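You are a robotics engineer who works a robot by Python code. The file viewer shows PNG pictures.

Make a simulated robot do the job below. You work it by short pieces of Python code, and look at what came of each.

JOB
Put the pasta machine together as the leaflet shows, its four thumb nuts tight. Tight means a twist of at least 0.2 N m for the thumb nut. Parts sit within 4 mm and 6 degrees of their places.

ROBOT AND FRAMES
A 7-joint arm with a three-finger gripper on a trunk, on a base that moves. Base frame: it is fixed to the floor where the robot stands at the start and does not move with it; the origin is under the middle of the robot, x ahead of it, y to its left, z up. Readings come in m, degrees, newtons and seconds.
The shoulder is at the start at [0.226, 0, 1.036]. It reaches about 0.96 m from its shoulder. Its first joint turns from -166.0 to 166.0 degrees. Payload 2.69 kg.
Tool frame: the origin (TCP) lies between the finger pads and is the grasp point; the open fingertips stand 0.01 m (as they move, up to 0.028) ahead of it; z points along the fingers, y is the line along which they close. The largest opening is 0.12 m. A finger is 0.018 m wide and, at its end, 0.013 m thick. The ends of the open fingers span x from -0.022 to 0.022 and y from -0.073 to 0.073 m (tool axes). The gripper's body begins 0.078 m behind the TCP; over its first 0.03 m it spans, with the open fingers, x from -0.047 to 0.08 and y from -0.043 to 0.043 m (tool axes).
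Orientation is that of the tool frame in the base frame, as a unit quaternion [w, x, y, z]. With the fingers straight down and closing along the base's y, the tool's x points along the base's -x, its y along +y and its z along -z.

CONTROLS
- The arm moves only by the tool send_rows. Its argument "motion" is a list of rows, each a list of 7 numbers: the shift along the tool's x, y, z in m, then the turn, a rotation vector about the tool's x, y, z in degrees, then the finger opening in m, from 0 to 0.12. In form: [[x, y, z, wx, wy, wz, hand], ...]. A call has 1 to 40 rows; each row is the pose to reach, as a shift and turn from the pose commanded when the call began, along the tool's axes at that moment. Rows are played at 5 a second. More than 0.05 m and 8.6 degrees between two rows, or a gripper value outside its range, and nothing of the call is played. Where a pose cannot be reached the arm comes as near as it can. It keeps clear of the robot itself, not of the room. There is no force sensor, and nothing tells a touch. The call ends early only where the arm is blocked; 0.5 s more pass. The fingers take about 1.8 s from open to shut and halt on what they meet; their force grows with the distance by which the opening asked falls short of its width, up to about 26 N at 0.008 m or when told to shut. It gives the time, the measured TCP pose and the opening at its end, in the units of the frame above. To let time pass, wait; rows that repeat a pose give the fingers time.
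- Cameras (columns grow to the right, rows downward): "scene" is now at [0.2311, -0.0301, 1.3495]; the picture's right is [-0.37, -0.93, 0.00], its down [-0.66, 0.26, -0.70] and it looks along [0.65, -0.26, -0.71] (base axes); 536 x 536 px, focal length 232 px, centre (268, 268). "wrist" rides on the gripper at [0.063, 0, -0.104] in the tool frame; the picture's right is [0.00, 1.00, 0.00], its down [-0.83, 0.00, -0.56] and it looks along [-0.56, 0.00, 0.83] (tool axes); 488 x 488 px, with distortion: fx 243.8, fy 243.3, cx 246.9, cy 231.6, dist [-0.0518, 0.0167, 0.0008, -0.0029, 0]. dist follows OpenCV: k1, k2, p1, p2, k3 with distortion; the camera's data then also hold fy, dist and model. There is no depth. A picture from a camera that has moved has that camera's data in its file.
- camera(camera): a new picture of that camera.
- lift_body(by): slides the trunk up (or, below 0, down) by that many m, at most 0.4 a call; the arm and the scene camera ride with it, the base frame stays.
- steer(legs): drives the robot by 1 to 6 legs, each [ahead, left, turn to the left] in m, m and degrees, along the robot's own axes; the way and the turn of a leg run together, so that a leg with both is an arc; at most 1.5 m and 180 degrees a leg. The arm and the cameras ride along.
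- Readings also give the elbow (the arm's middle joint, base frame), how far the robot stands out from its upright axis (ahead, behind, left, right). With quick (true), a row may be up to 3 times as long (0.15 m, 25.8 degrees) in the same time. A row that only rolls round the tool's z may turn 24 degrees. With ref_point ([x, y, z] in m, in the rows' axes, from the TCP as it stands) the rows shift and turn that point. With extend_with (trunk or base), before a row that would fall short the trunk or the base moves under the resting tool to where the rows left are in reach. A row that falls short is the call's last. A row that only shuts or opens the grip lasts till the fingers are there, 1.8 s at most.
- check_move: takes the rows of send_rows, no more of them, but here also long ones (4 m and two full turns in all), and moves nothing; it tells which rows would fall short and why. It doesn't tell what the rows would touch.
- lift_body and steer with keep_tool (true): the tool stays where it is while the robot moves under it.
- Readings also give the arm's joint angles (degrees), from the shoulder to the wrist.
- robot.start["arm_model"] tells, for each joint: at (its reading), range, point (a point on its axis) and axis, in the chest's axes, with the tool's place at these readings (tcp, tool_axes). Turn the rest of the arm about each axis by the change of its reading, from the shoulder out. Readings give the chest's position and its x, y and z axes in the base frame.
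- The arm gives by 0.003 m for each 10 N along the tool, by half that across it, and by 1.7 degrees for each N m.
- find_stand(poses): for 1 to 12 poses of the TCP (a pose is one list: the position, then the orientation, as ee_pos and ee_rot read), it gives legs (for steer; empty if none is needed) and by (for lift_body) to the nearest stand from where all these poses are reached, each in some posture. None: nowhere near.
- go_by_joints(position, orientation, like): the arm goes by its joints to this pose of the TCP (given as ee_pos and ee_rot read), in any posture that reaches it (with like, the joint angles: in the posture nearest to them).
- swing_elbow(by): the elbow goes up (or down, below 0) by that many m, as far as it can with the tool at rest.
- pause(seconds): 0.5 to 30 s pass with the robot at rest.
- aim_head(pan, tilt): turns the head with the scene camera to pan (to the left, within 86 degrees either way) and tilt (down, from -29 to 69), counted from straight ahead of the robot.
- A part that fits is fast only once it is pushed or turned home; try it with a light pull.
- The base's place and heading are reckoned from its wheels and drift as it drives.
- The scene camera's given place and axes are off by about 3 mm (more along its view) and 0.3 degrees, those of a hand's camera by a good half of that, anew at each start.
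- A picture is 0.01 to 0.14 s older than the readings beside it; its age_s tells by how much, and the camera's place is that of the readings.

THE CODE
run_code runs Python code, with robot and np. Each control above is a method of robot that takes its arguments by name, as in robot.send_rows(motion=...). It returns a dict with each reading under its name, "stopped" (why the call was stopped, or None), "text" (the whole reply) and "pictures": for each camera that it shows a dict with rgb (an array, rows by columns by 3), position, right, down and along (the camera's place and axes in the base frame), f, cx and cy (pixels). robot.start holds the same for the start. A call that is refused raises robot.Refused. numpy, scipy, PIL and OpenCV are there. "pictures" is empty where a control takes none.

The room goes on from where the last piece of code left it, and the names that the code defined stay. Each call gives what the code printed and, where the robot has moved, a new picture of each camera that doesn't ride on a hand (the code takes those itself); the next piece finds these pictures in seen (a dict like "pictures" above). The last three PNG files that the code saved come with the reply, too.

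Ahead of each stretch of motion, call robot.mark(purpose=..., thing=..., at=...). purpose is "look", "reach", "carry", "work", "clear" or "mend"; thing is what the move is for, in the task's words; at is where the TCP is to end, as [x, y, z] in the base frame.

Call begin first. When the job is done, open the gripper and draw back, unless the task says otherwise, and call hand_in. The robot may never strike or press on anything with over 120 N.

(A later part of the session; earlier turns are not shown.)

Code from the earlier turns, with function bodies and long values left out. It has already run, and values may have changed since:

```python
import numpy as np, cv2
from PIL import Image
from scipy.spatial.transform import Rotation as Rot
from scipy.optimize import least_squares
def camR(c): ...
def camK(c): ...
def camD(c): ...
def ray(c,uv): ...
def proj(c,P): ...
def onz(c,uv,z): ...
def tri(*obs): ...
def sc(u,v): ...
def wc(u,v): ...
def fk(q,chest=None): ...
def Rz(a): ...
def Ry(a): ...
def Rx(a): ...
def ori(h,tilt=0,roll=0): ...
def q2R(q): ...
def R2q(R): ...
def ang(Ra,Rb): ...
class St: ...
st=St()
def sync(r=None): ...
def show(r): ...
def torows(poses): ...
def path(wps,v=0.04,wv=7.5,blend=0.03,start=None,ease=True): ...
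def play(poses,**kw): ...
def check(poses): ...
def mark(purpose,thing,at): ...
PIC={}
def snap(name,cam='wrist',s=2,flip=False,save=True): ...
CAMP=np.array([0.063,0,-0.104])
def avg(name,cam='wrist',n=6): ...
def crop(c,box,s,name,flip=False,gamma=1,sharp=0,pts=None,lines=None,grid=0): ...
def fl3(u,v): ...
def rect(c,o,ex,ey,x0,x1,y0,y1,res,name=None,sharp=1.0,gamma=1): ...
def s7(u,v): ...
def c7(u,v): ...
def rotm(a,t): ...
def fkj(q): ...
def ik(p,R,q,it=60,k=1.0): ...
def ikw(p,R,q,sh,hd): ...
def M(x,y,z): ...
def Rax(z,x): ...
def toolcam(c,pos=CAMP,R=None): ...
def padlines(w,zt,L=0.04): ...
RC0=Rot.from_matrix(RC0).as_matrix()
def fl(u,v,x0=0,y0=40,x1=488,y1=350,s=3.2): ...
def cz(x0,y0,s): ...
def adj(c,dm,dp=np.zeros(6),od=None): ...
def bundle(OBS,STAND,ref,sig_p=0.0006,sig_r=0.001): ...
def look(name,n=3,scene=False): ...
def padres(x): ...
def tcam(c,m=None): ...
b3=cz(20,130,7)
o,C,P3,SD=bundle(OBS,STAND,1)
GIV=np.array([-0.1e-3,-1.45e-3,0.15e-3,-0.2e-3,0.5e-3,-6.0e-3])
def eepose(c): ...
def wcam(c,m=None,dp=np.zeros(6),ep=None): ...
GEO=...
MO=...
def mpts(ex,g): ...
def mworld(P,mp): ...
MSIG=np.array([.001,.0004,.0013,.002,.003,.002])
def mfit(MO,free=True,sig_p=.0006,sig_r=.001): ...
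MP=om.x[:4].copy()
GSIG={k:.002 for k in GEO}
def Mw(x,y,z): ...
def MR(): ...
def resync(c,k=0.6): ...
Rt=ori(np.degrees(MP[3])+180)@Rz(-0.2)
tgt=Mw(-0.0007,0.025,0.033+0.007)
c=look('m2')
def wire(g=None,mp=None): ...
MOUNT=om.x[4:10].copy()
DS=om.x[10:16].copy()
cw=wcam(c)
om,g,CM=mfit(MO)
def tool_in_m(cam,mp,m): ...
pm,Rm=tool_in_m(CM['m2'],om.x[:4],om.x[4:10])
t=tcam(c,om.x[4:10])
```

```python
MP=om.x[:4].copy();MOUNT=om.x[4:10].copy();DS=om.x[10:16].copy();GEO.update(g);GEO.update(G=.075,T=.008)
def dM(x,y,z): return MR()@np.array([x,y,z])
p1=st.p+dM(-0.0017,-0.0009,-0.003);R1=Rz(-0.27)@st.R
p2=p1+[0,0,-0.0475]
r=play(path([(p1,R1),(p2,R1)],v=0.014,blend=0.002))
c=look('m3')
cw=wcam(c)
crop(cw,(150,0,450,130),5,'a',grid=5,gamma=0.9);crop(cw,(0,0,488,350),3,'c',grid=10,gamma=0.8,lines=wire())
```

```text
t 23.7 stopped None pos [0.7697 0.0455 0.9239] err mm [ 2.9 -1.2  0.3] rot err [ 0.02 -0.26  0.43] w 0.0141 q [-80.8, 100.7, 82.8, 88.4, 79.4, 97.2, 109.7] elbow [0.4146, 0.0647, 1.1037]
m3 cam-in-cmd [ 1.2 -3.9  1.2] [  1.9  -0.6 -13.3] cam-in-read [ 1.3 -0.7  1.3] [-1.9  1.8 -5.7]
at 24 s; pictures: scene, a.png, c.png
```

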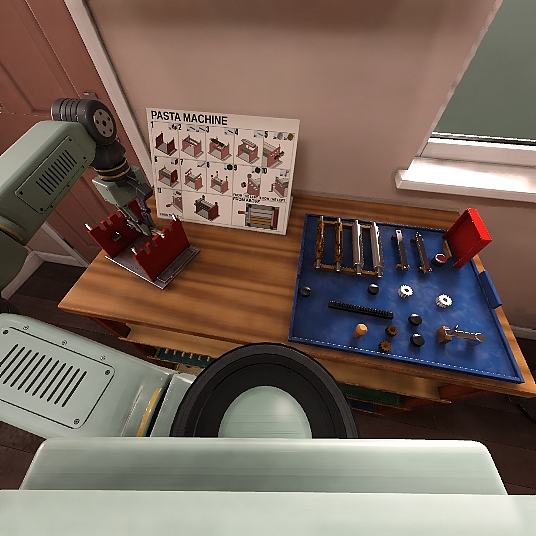

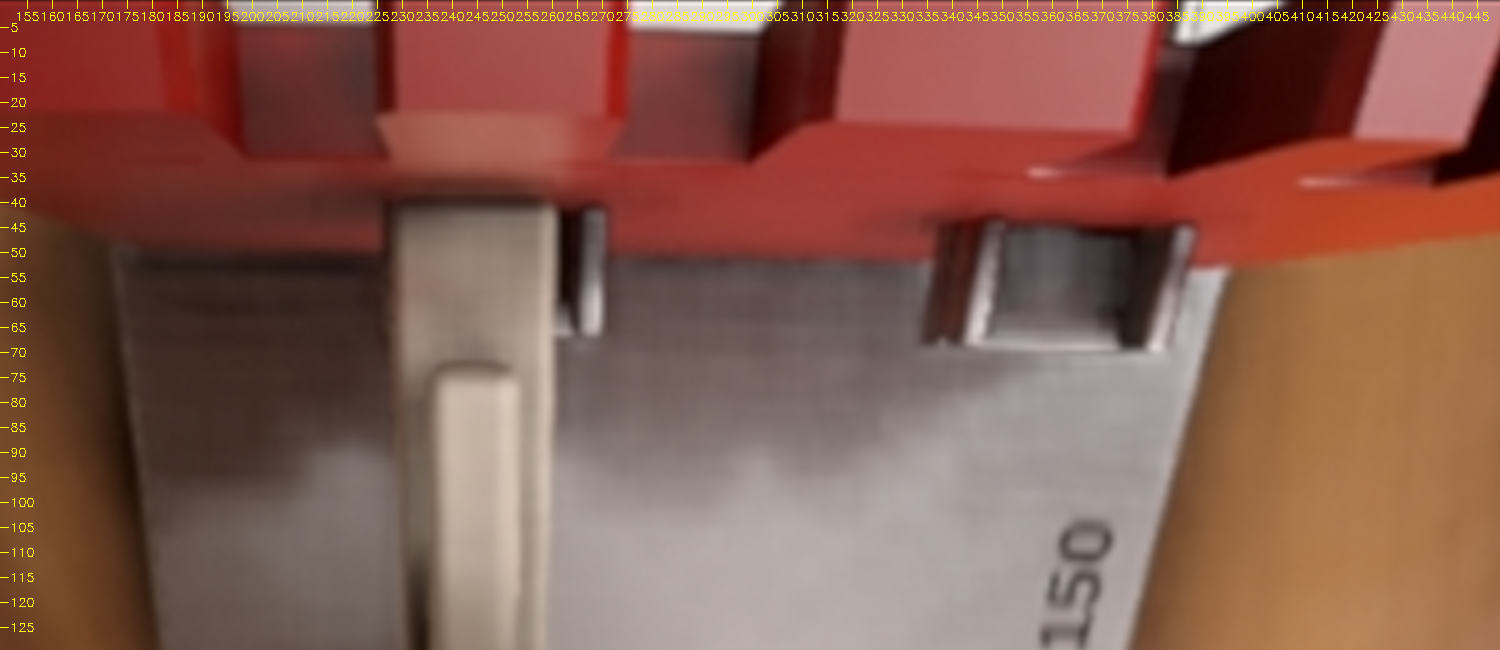

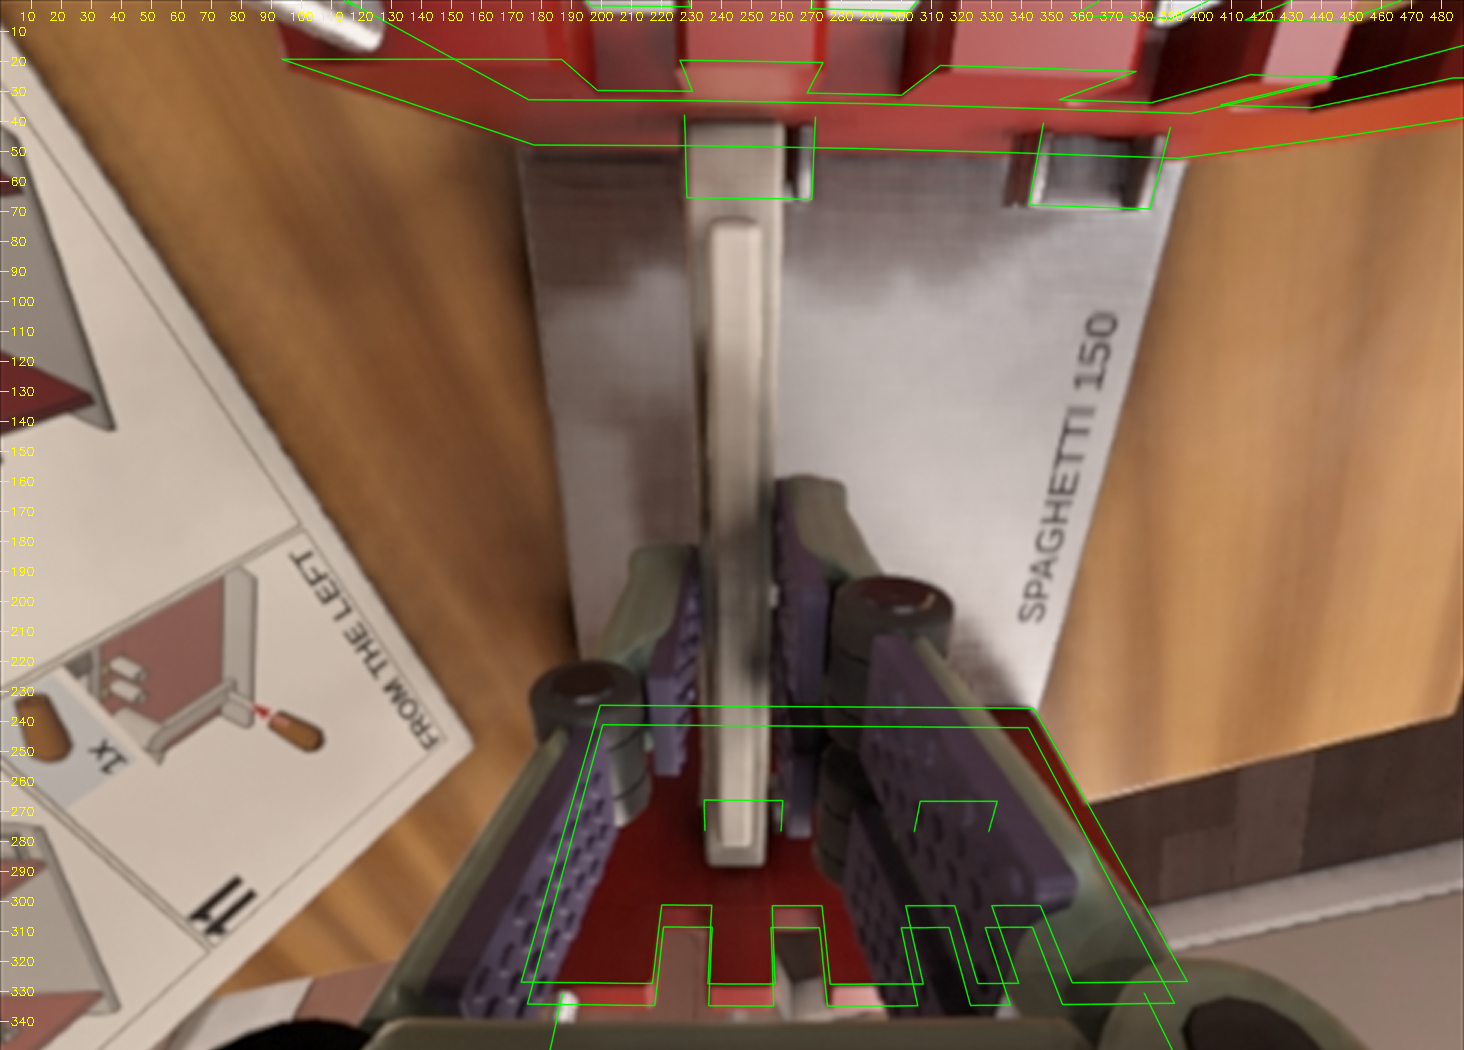

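```python
MO['m3']=[('G,WP,-H',(175.5,49.5)),('G,-WP,-H',(392,53.3)),('G,y1-sw,0',(225,22.3)),('G,y2+sw,0',(274.3,23)),('G,y2-sw,0',(313,24)),('G,y3+sw,0',(377.5,25.7)),('G,y3-sw,0',(416,27.5)),('G,y4+sw,0',(444,28.8)),
('G+T,y1+sw,-sd',(196,4.7)),('G+T,y2-sw,-sd',(301.7,6)),('G+T,y3-sw,-sd',(387.5,8.7)),('G,y1+sw,-sd',(198.5,31)),('G,y2-sw,-sd',(299.5,32.3)),('G,y3-sw,-sd',(383,35.3)),('G,y4-sw,-sd',(436,37.2)),
('G-bl,bf+bw,bz',(342.7,69)),('G-bl,bf-bw,bz',(383,70.3)),('G,bf+bw,bz',(347.5,43)),('G,bf-bw,bz',(389,44.3)),('G-bl,br-bw,bz',(270,67)),('G,br-bw,bz',(271,40.5)),('-G,-WP,-H',(343.3,236))]
om,g,CM=mfit(MO)
pm,Rm=tool_in_m(CM['m3'],om.x[:4],om.x[4:10]);print(pm*1000,np.degrees(Rot.from_matrix(Rm@np.diag([1,-1,-1])).as_rotvec()))
t=tcam(c,om.x[4:10])
for z in(0.022,0.023):
    Q=np.array([onz(t,uv,z) for uv in[(227.7,39.3),(261.3,39.6),(235.4,288),(254.7,288)]]);print(z,np.round((Q@Rm.T+pm)*1000,1).tolist())
for n in('scr2','scr3','m1','m2','m3'):
    cc=PIC[n];pp,RR,_,_=fkj(cc['q']);CA=np.array(cc['chax']).T
    print(n,'fk-cmd',np.round((CA@pp+cc['chest']-cc['cmd_p'])*1000,1),'read-cmd',np.round((cc['ee_p']-cc['cmd_p'])*1000,1),cc['chest'],cc['chax'])
crop(cw,(190,230,300,345),10,'a',grid=5,gamma=0.6)
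```

```text
cost 70.7 248 pose [0.7443 0.0567 0.9329] -118.81861039049048 +- [0.7299 0.9952 1.4024 1.9874] 
mount [ 0.306   1.3526  0.5778 -2.8668  0.4449 -0.797 ] scene [ 4.9     1.5801 -4.04    6.6816  4.2852  2.4908]
{'G': (np.float64(74.9), np.float64(0.2)), 'T': (np.float64(7.8), np.float64(0.1)), 'WP': (np.float64(71.9), np.float64(0.3)), 'H': (np.float64(103.7), np.float64(0.5)), 'ys': (np.float64(63.5), np.float64(0.3)), 'hs': (np.float64(20.7), np.float64(0.4)), 'y1': (np.float64(38.0), np.float64(0.2)), 'y2': (np.float64(11.9), np.float64(0.1)), 'y3': (np.float64(-19.7), np.float64(0.2)), 'y4': (np.float64(-40.3), np.float64(0.2)), 'sw': (np.float64(5.8), np.float64(0.0)), 'sd': (np.float64(21.1), np.float64(0.2)), 'bf': (np.float64(-30.9), np.float64(0.3)), 'bw': (np.float64(10.0), np.float64(0.1)), 'bz': (np.float64(-46.4), np.float64(0.7)), 'bl': (np.float64(10.7), np.float64(0.1)), 'br': (np.float64(24.6), np.float64(0.2)), 'BW': (np.float64(73.7), np.float64(0.8)), 'BR': (np.float64(118.3), np.float64(1.1)), 'BL': (np.float64(-102.1), np.float64(1.4))}
m1 rms 0.35 [('G,y4-sw,-sd', [-0.5, 0.9])]
s3 rms 0.44 [('BR,BW,-H', [0.2, -1.0])]
m2 rms 0.36 []
m3 rms 0.5 [('G,WP,-H', [1.3, -0.5]), ('G,y4+sw,0', [0.4, -0.9]), ('G+T,y3-sw,-sd', [1.6, -0.0]), ('G,y2-sw,-sd', [0.1, 1.0])]
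[-1.3629 27.0743 -9.8502] [0.134  0.1097 0.4126]
0.022 [[73.6, 33.7, -32.0], [73.7, 19.8, -32.0], [-71.9, 33.2, -31.7], [-71.8, 19.0, -31.7]]
0.023 [[73.7, 33.7, -33.0], [73.8, 19.8, -33.0], [-72.9, 33.3, -32.7], [-72.9, 19.0, -32.7]]
scr2 fk-cmd [ 0.6  2.  -0.3] read-cmd [ 0.7  1.5 -1. ] [0.2222, -0.2785, 1.0361] [[1.0, 0.0036, 0.0], [-0.0036, 1.0, 0.0001], [0.0, -0.0001, 1.0]]
scr3 fk-cmd [-0.3  0.1  2.2] read-cmd [-1.8 -1.3  1.6] [0.2218, -0.2783, 1.0361] [[1.0, 0.0035, 0.0004], [-0.0035, 1.0, -0.0003], [-0.0004, 0.0003, 1.0]]
m1 fk-cmd [-1.7  2.9  1.6] read-cmd [-2.5  2.3  1.1] [0.2222, -0.2785, 1.0357] [[1.0, 0.0036, -0.0001], [-0.0036, 1.0, 0.0001], [0.0001, -0.0001, 1.0]]
m2 fk-cmd [ 1.9 -0.3  1.3] read-cmd [ 1.  -0.4  1.3] [0.2222, -0.2785, 1.0357] [[1.0, 0.0036, -0.0001], [-0.0036, 1.0, 0.0], [0.0001, 0.0, 1.0]]
m3 fk-cmd [ 3.  -1.9  0.8] read-cmd [ 2.9 -1.2  0.3] [0.222, -0.2786, 1.0358] [[1.0, 0.0035, 0.0002], [-0.0035, 1.0, 0.0002], [-0.0002, -0.0002, 1.0]]
at 24 s; pictures: a.png
```

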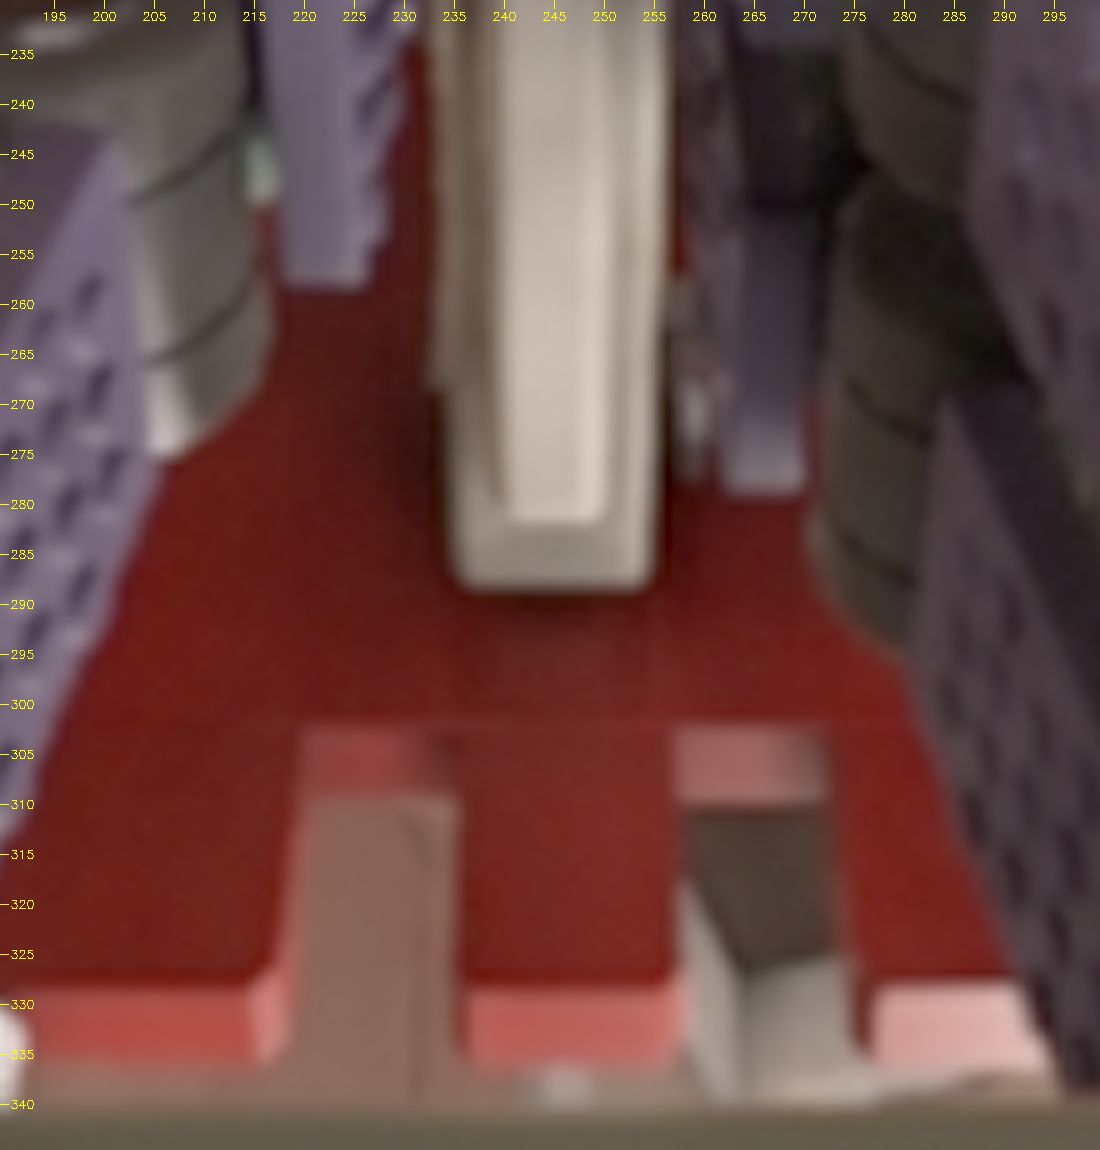

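```python
MO['m3']+=[('-G,y1+sw,-sd',(219.7,302)),('-G,y1-sw,-sd',(235.7,302)),('-G,y2+sw,-sd',(257,302)),('-G,y2-sw,-sd',(272.7,302)),('-G,y1-sw,0',(236.3,328.3)),('-G,y2+sw,0',(257.3,328.2)),('-G-T,y1+sw,-sd',(220.5,309))]
p1=st.p+dM(0,-0.0017,-0.002);R1=Rz(-0.4)@st.R
r=play([(p1,R1,0)])
c=look('m4');cw=wcam(c)
a=crop(cw,(190,0,300,115),7,None,grid=5,gamma=0.8);b=crop(cw,(190,230,300,345),7,None,grid=5,gamma=0.6);Image.fromarray(np.hstack([a,b])).save('a.png')
```

```text
t 24.1 stopped None pos [0.7691 0.0448 0.9244] err mm [ 3.8 -2.8  2.8] rot err [-0.02 -0.41  0.58] w 0.0141 q [-81.2, 100.5, 82.7, 88.6, 79.4, 97.0, 110.3] elbow [0.4092, 0.0647, 1.1036]
m4 cam-in-cmd [ 0.5 -4.1 -1.5] [  8.6  -3.1 -12.7] cam-in-read [-0.4  0.5  1.1] [ 2.2  0.  -2.6]
at 24 s; pictures: scene, a.png
```

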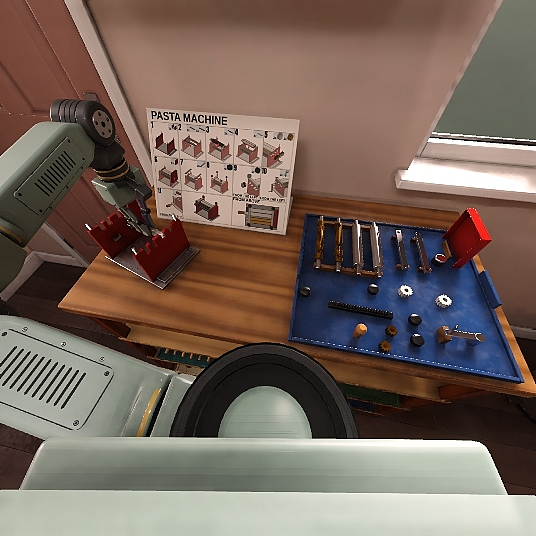

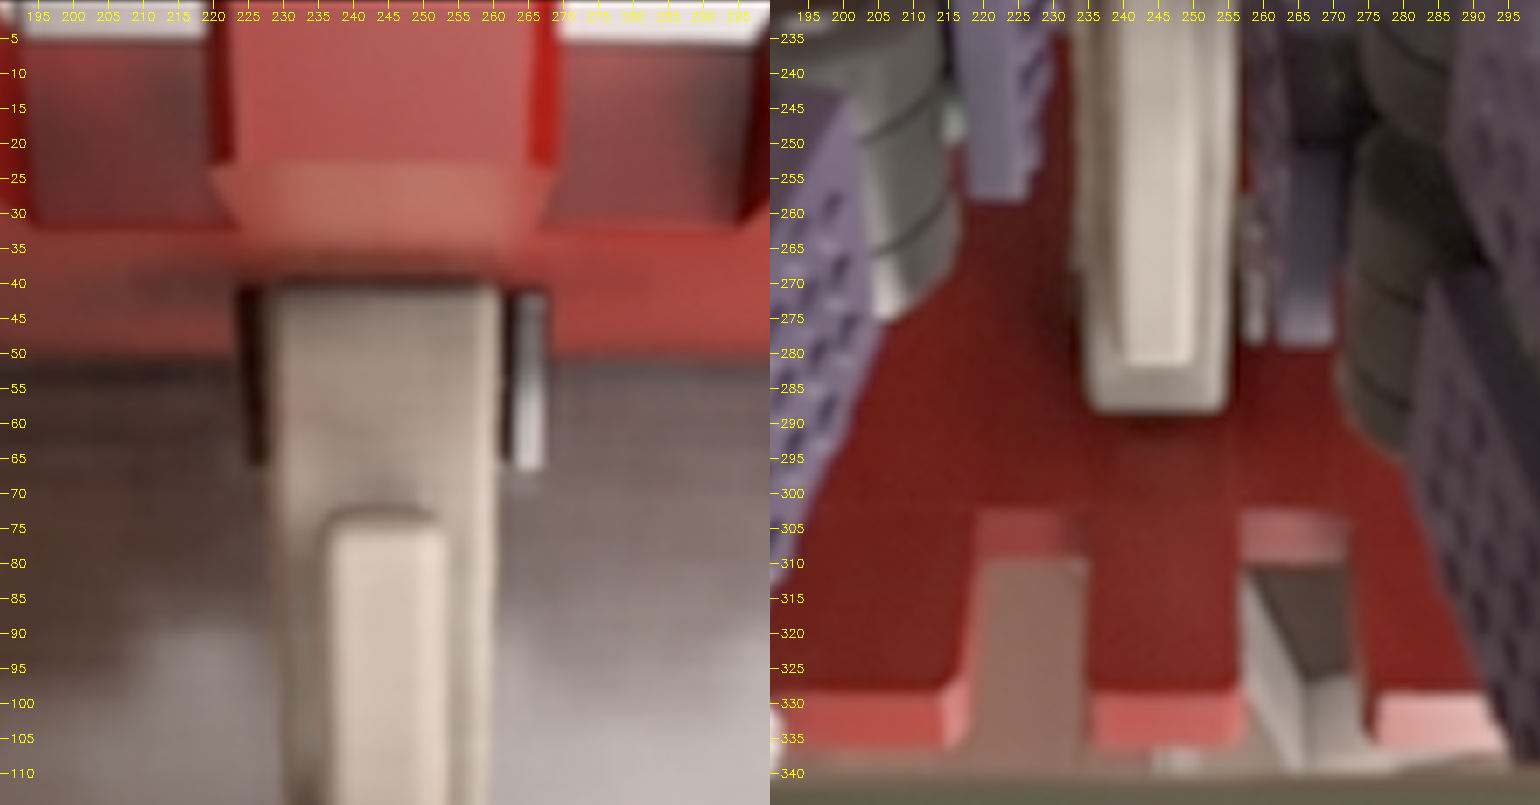

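```python
r=robot.pause(seconds=0.5);show(r)
c=look('m5');cw=wcam(c)
a=crop(cw,(190,0,300,115),7,None,grid=5,gamma=0.8);b=crop(cw,(190,230,300,345),7,None,grid=5,gamma=0.6);Image.fromarray(np.hstack([a,b])).save('a.png')
s=avg('m5_s','scene',n=2);crop(s,(80,170,200,290),10,'b',gamma=0.7)
```

```text
t 24.6 stopped None pos [0.7684 0.0464 0.9229] err mm [ 3.1 -1.2  1.3] rot err [ 0.35 -0.59  0.07] w 0.0141 q [-81.3, 100.6, 82.7, 89.1, 79.9, 96.7, 110.2] elbow [0.4079, 0.0659, 1.1067]
m5 cam-in-cmd [ 2.1 -4.1  0.4] [ 6.5 -8.5 -7.7] cam-in-read [ 1.6 -1.4  1. ] [ 0.4  1.8 -6.5]
at 25 s; pictures: scene, a.png, b.png
```

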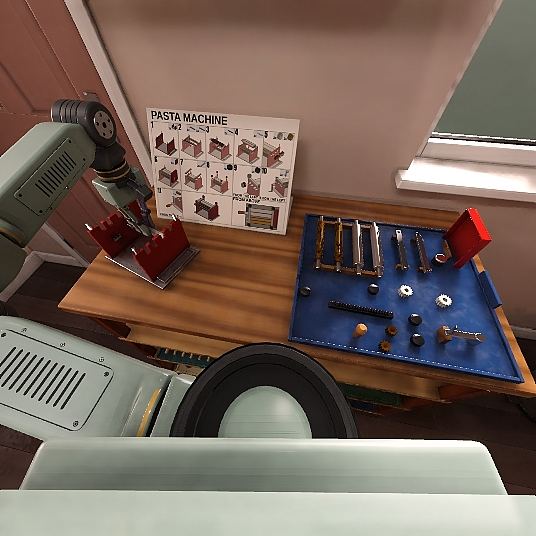

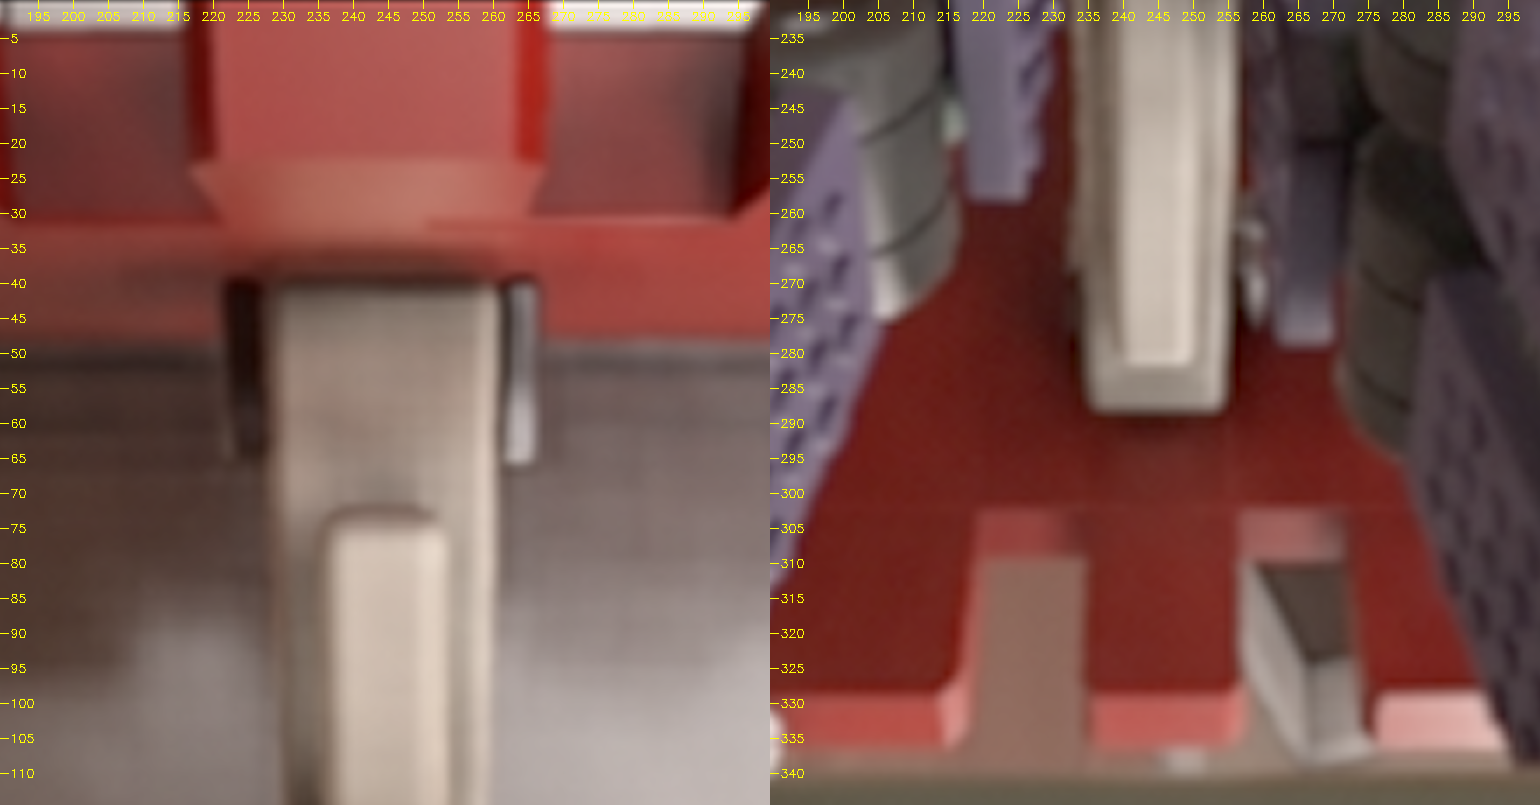

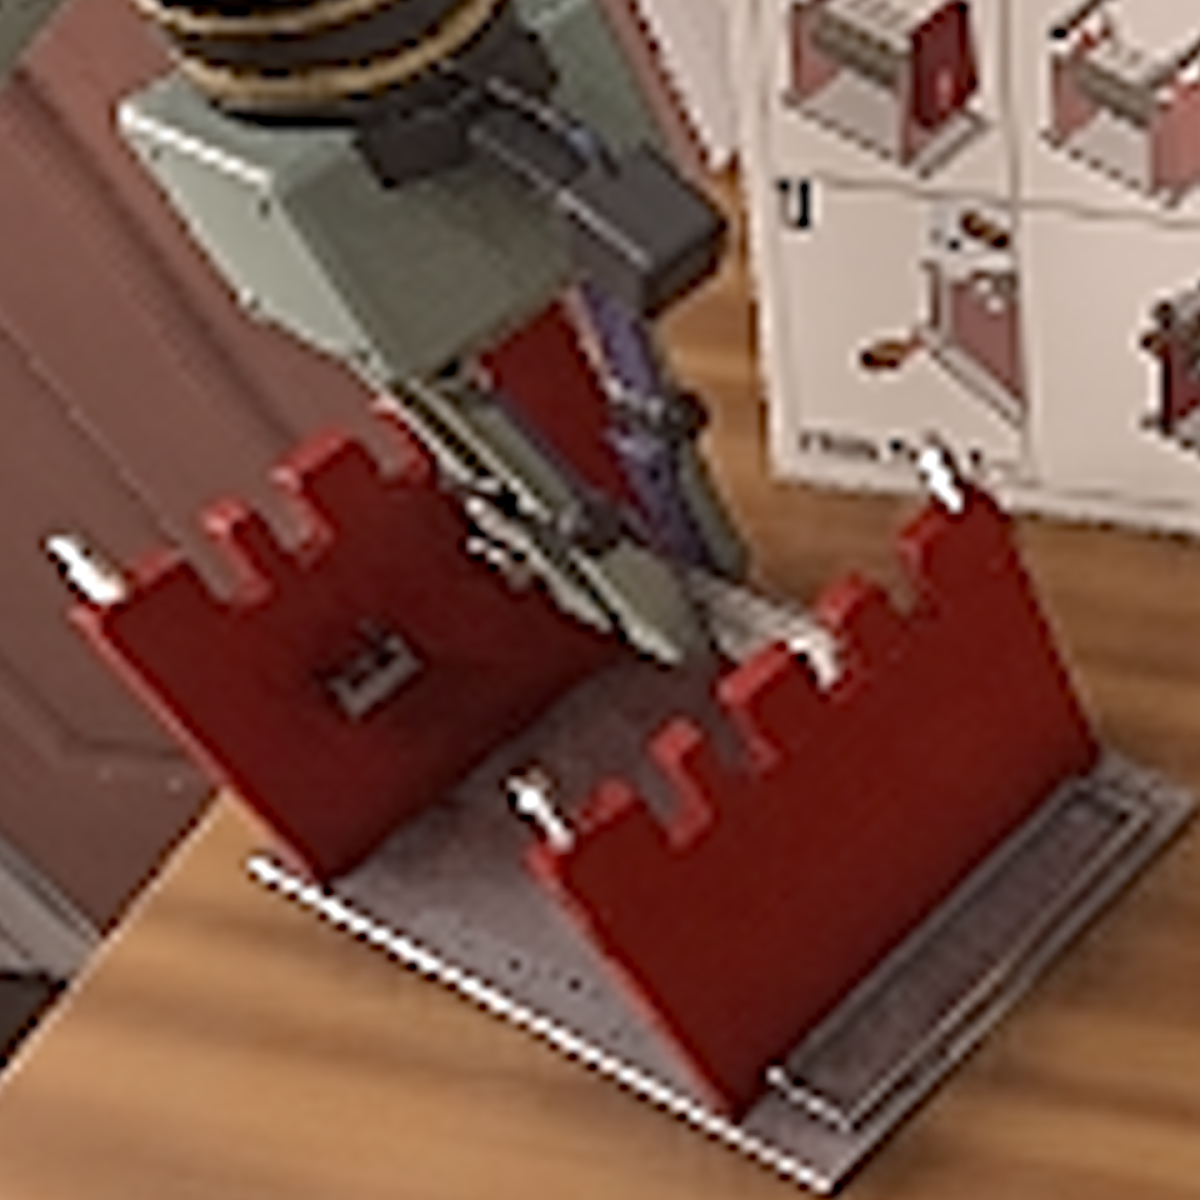

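```python
p1=st.p+dM(0,0.0010,0.0045);R1=Rz(0.25)@st.R
r=play([(p1,R1,0)]*3)
c=look('m6');cw=wcam(c)
a=crop(cw,(190,0,300,115),7,None,grid=5,gamma=0.8);b=crop(cw,(190,230,300,345),7,None,grid=5,gamma=0.6);Image.fromarray(np.hstack([a,b])).save('a.png')
```

```text
t 25.4 stopped None pos [0.7682 0.0451 0.9245] err mm [ 2.  -2.  -1.6] rot err [-0.14 -0.22  0.07] w 0.0141 q [-81.1, 100.7, 82.7, 88.5, 79.3, 97.4, 110.3] elbow [0.4085, 0.0657, 1.1086]
m6 cam-in-cmd [ 1.  -2.9  2.6] [ 4.5  0.5 -6.4] cam-in-read [ 0.3 -0.6  1. ] [ 0.   0.2 -5.2]
at 25 s; pictures: scene, a.png
```

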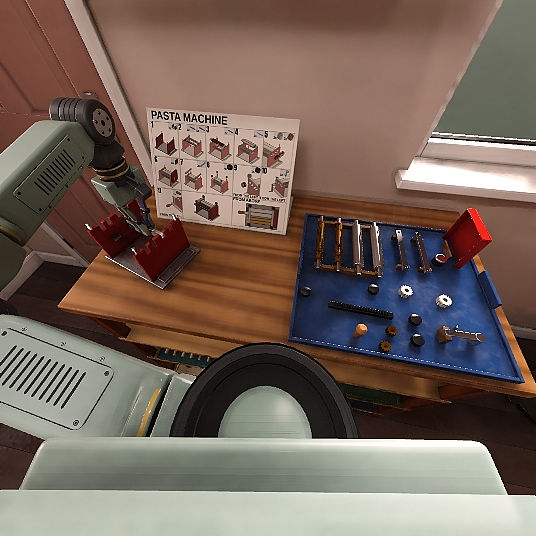

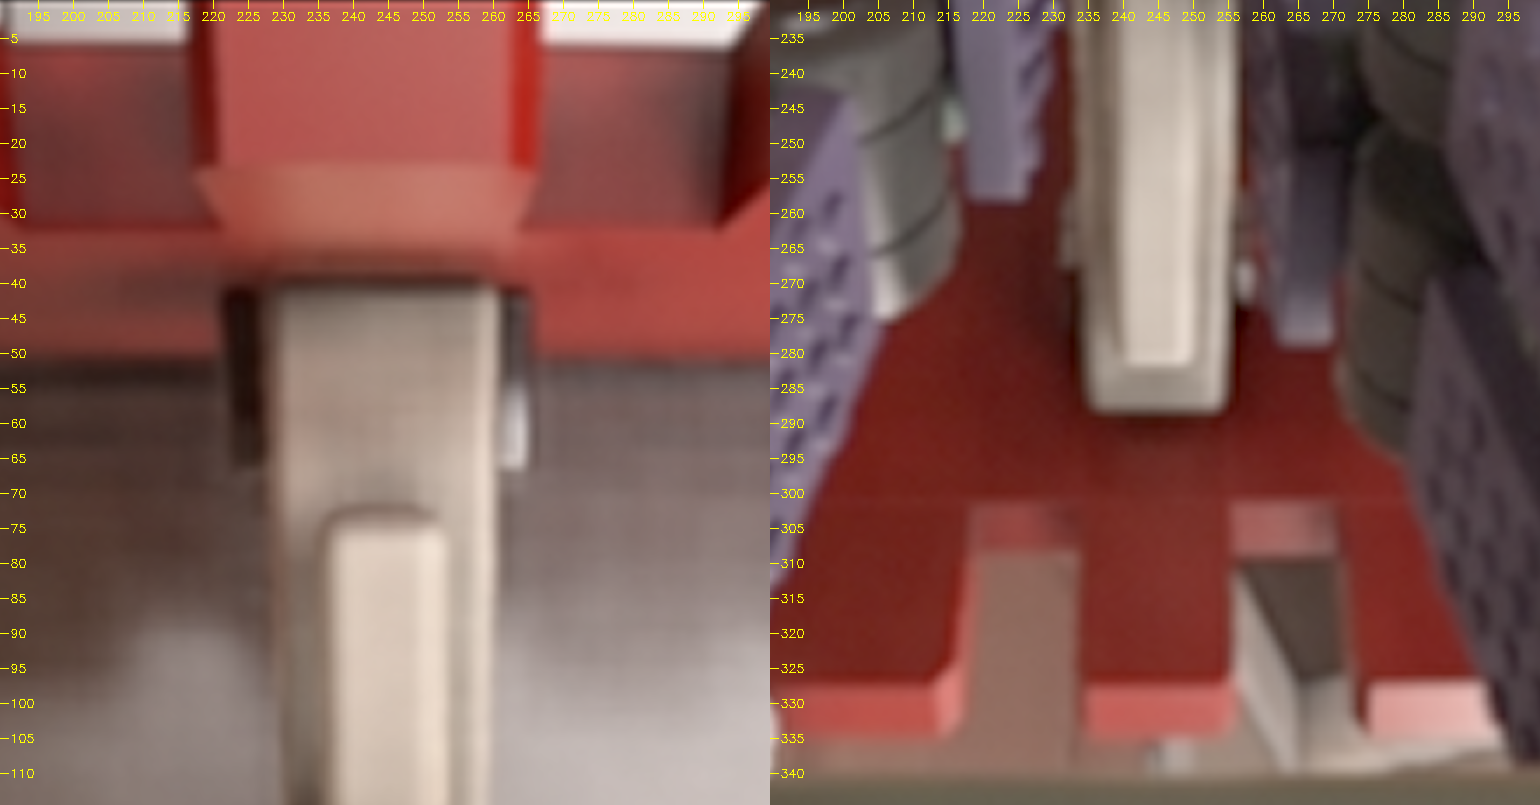

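```python
p1=st.p+dM(0,0.0003,-0.012)
ps=path([(p1,None)],v=0.003)
r=play(ps+ps[-1:])
c=look('m7');cw=wcam(c)
a=crop(cw,(190,0,300,115),7,None,grid=5,gamma=0.8);b=crop(cw,(190,230,300,345),7,None,grid=5,gamma=0.6);Image.fromarray(np.hstack([a,b])).save('a.png')
crop(cw,(0,0,488,350),3,'c',grid=10,gamma=0.8,lines=wire())
```

```text
t 26.9 stopped None pos [0.7687 0.0458 0.9199] err mm [ 2.2 -1.1  5.8] rot err [ 0.62 -0.83  0.07] w 0.0141 q [-81.3, 100.3, 83.0, 89.4, 80.3, 96.4, 109.9] elbow [0.4099, 0.0668, 1.1062]
m7 cam-in-cmd [ 2.7 -2.4 -5.1] [  6.7 -15.3  -7.4] cam-in-read [ 1.  -0.7 -0.4] [-0.8  1.2 -6.1]
at 27 s; pictures: scene, a.png, c.png
```

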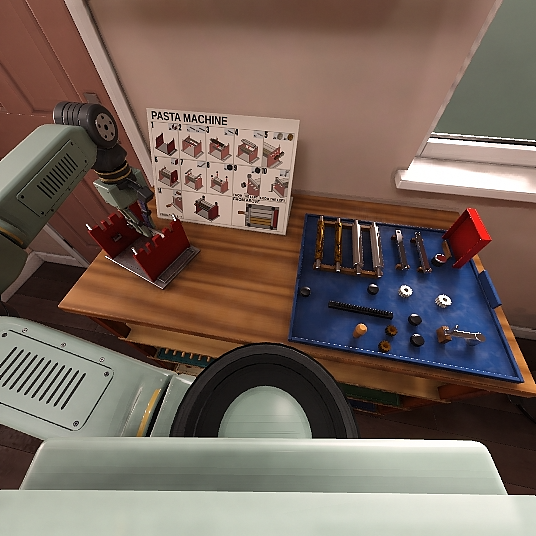

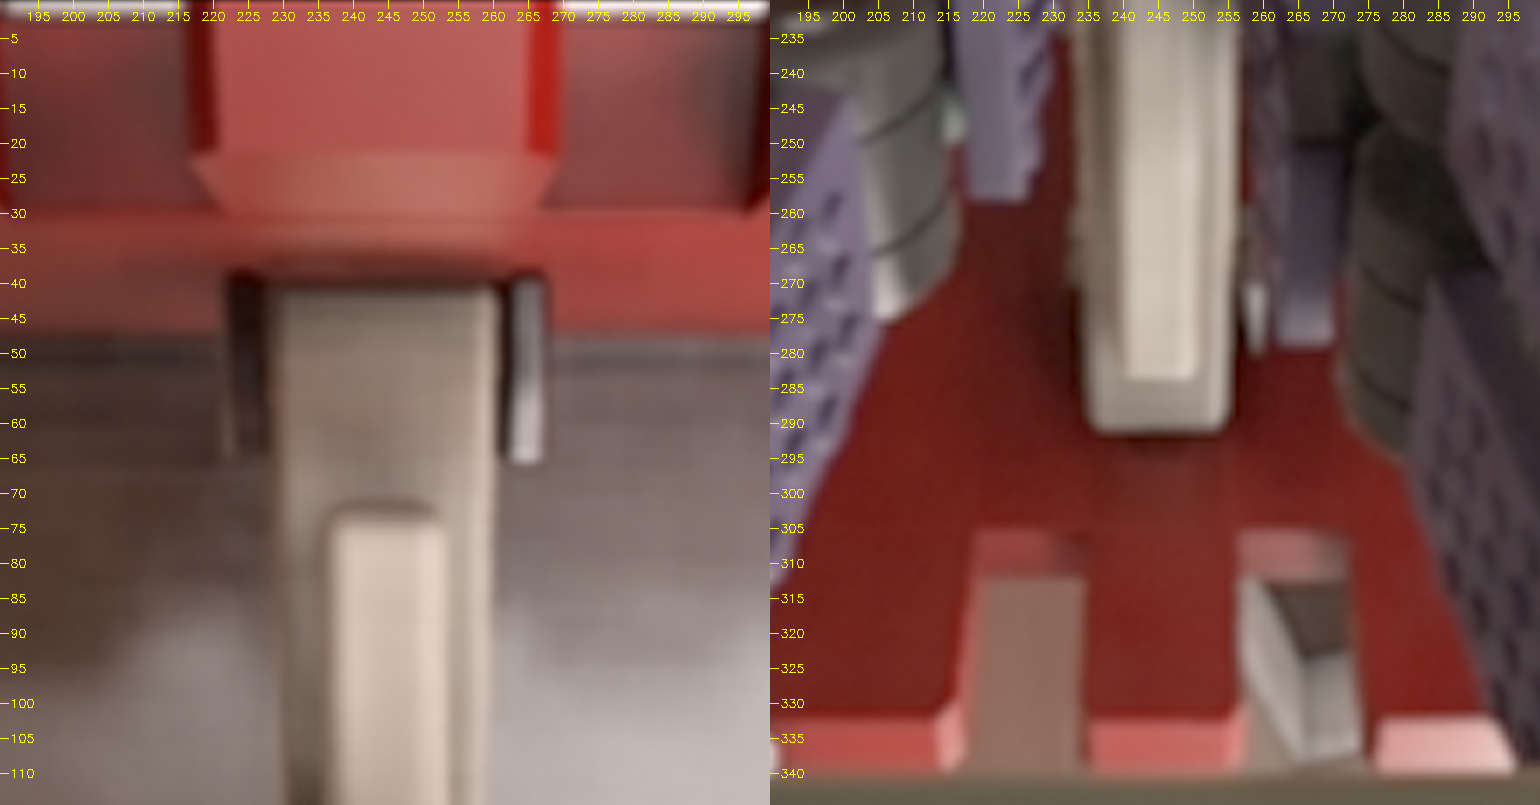

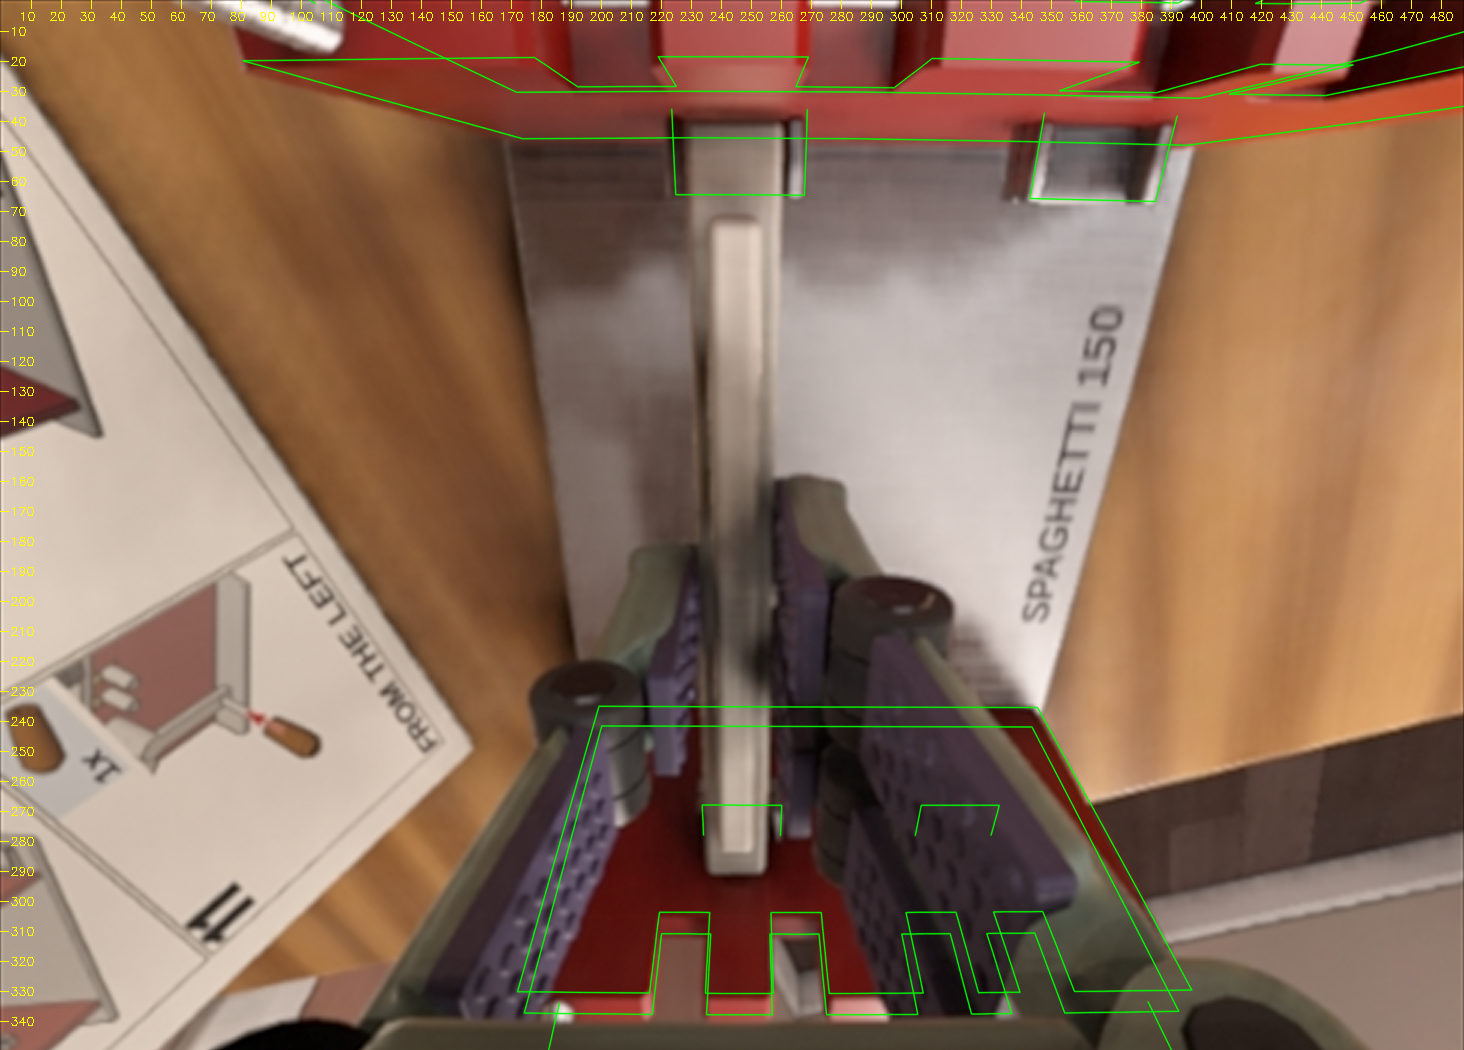

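```python
p0=st.p.copy();Ra=st.R.copy()
ps=[(p0+dM(0,0,0.003),Ra,0),(p0+dM(0,-0.0003,0.0045),Rz(0.25)@Ra,0),(p0+dM(0,-0.0007,0.0045),Rz(0.55)@Ra,0),(p0+dM(0,-0.0011,0.004),Rz(0.85)@Ra,0),(p0+dM(0,-0.0011,0.003),Rz(0.85)@Ra,0),(p0+dM(0,-0.0011,0.002),Rz(0.85)@Ra,0)]
r=play(ps)
c=look('m8');cw=wcam(c)
a=crop(cw,(190,0,300,115),7,None,grid=5,gamma=0.8);b=crop(cw,(190,230,300,345),7,None,grid=5,gamma=0.6);Image.fromarray(np.hstack([a,b])).save('a.png')
```

```text
t 28.6 stopped None pos [0.7673 0.0467 0.9182] err mm [ 1.8 -0.8  2.1] rot err [-0.61 -0.1  -0.27] w 0.0141 q [-81.1, 100.1, 83.1, 88.3, 79.4, 96.9, 110.2] elbow [0.4088, 0.0686, 1.1031]
m8 cam-in-cmd [-0.  -2.  -1.7] [ 7.2  9.8 -0.5] cam-in-read [ 1.  -1.   0.9] [ 0.7  1.2 -5.1]
at 29 s; pictures: scene, a.png
```

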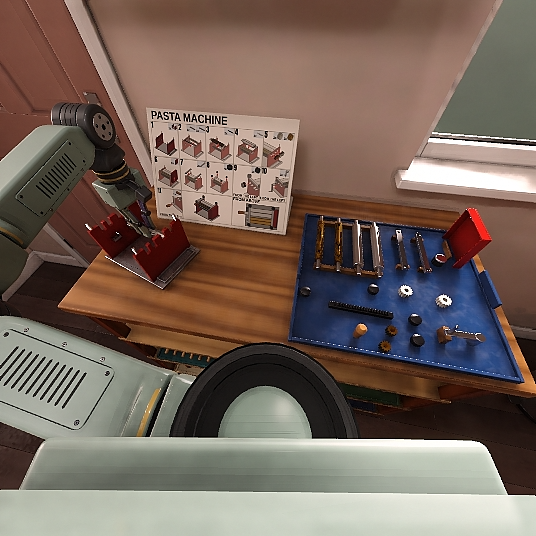

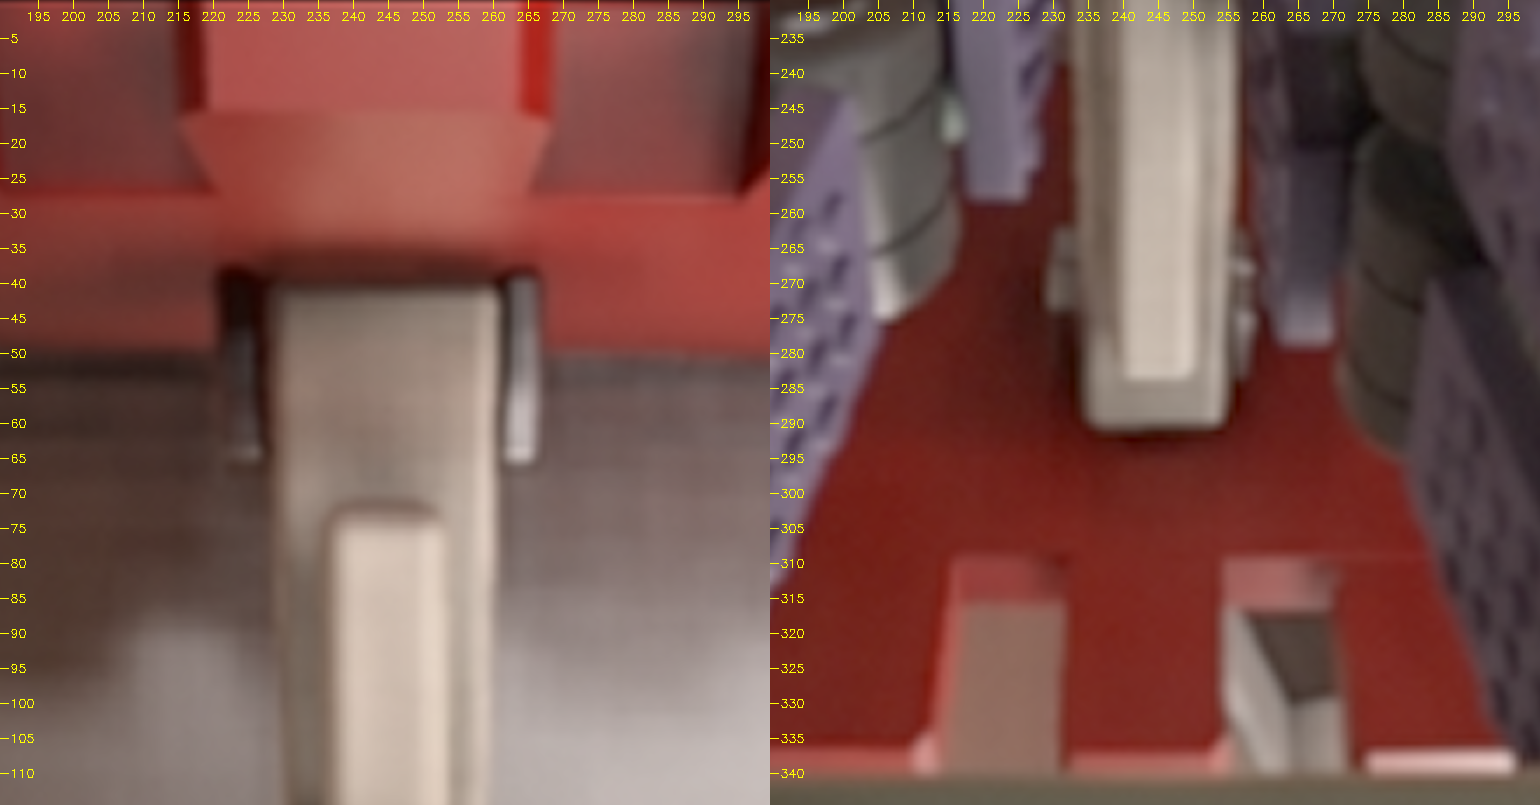

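```python
p1=st.p+dM(0,0.0003,-0.005)
ps=path([(p1,Rz(-0.3)@st.R)],v=0.002)
r=play(ps+ps[-1:])
c=look('m9');cw=wcam(c)
a=crop(cw,(190,0,300,115),7,None,grid=5,gamma=0.8);b=crop(cw,(190,230,300,345),7,None,grid=5,gamma=0.6);Image.fromarray(np.hstack([a,b])).save('a.png')
s=avg('m9_s','scene',n=2);crop(s,(290,200,470,360),8,'b',gamma=0.8,grid=10)
```

```text
t 29.7 stopped None pos [0.7673 0.0463 0.9168] err mm [ 1.5 -1.   5.7] rot err [-0.41  0.02  0.19] w 0.0141 q [-80.9, 100.0, 83.3, 88.3, 79.7, 97.0, 109.9] elbow [0.4122, 0.0656, 1.1014]
m9 cam-in-cmd [ 1.1 -3.1 -4. ] [ 0.2  5.5 -5.8] cam-in-read [ 1.6 -1.4  2.1] [-2.9 -1.  -2.5]
at 30 s; pictures: scene, a.png, b.png
```

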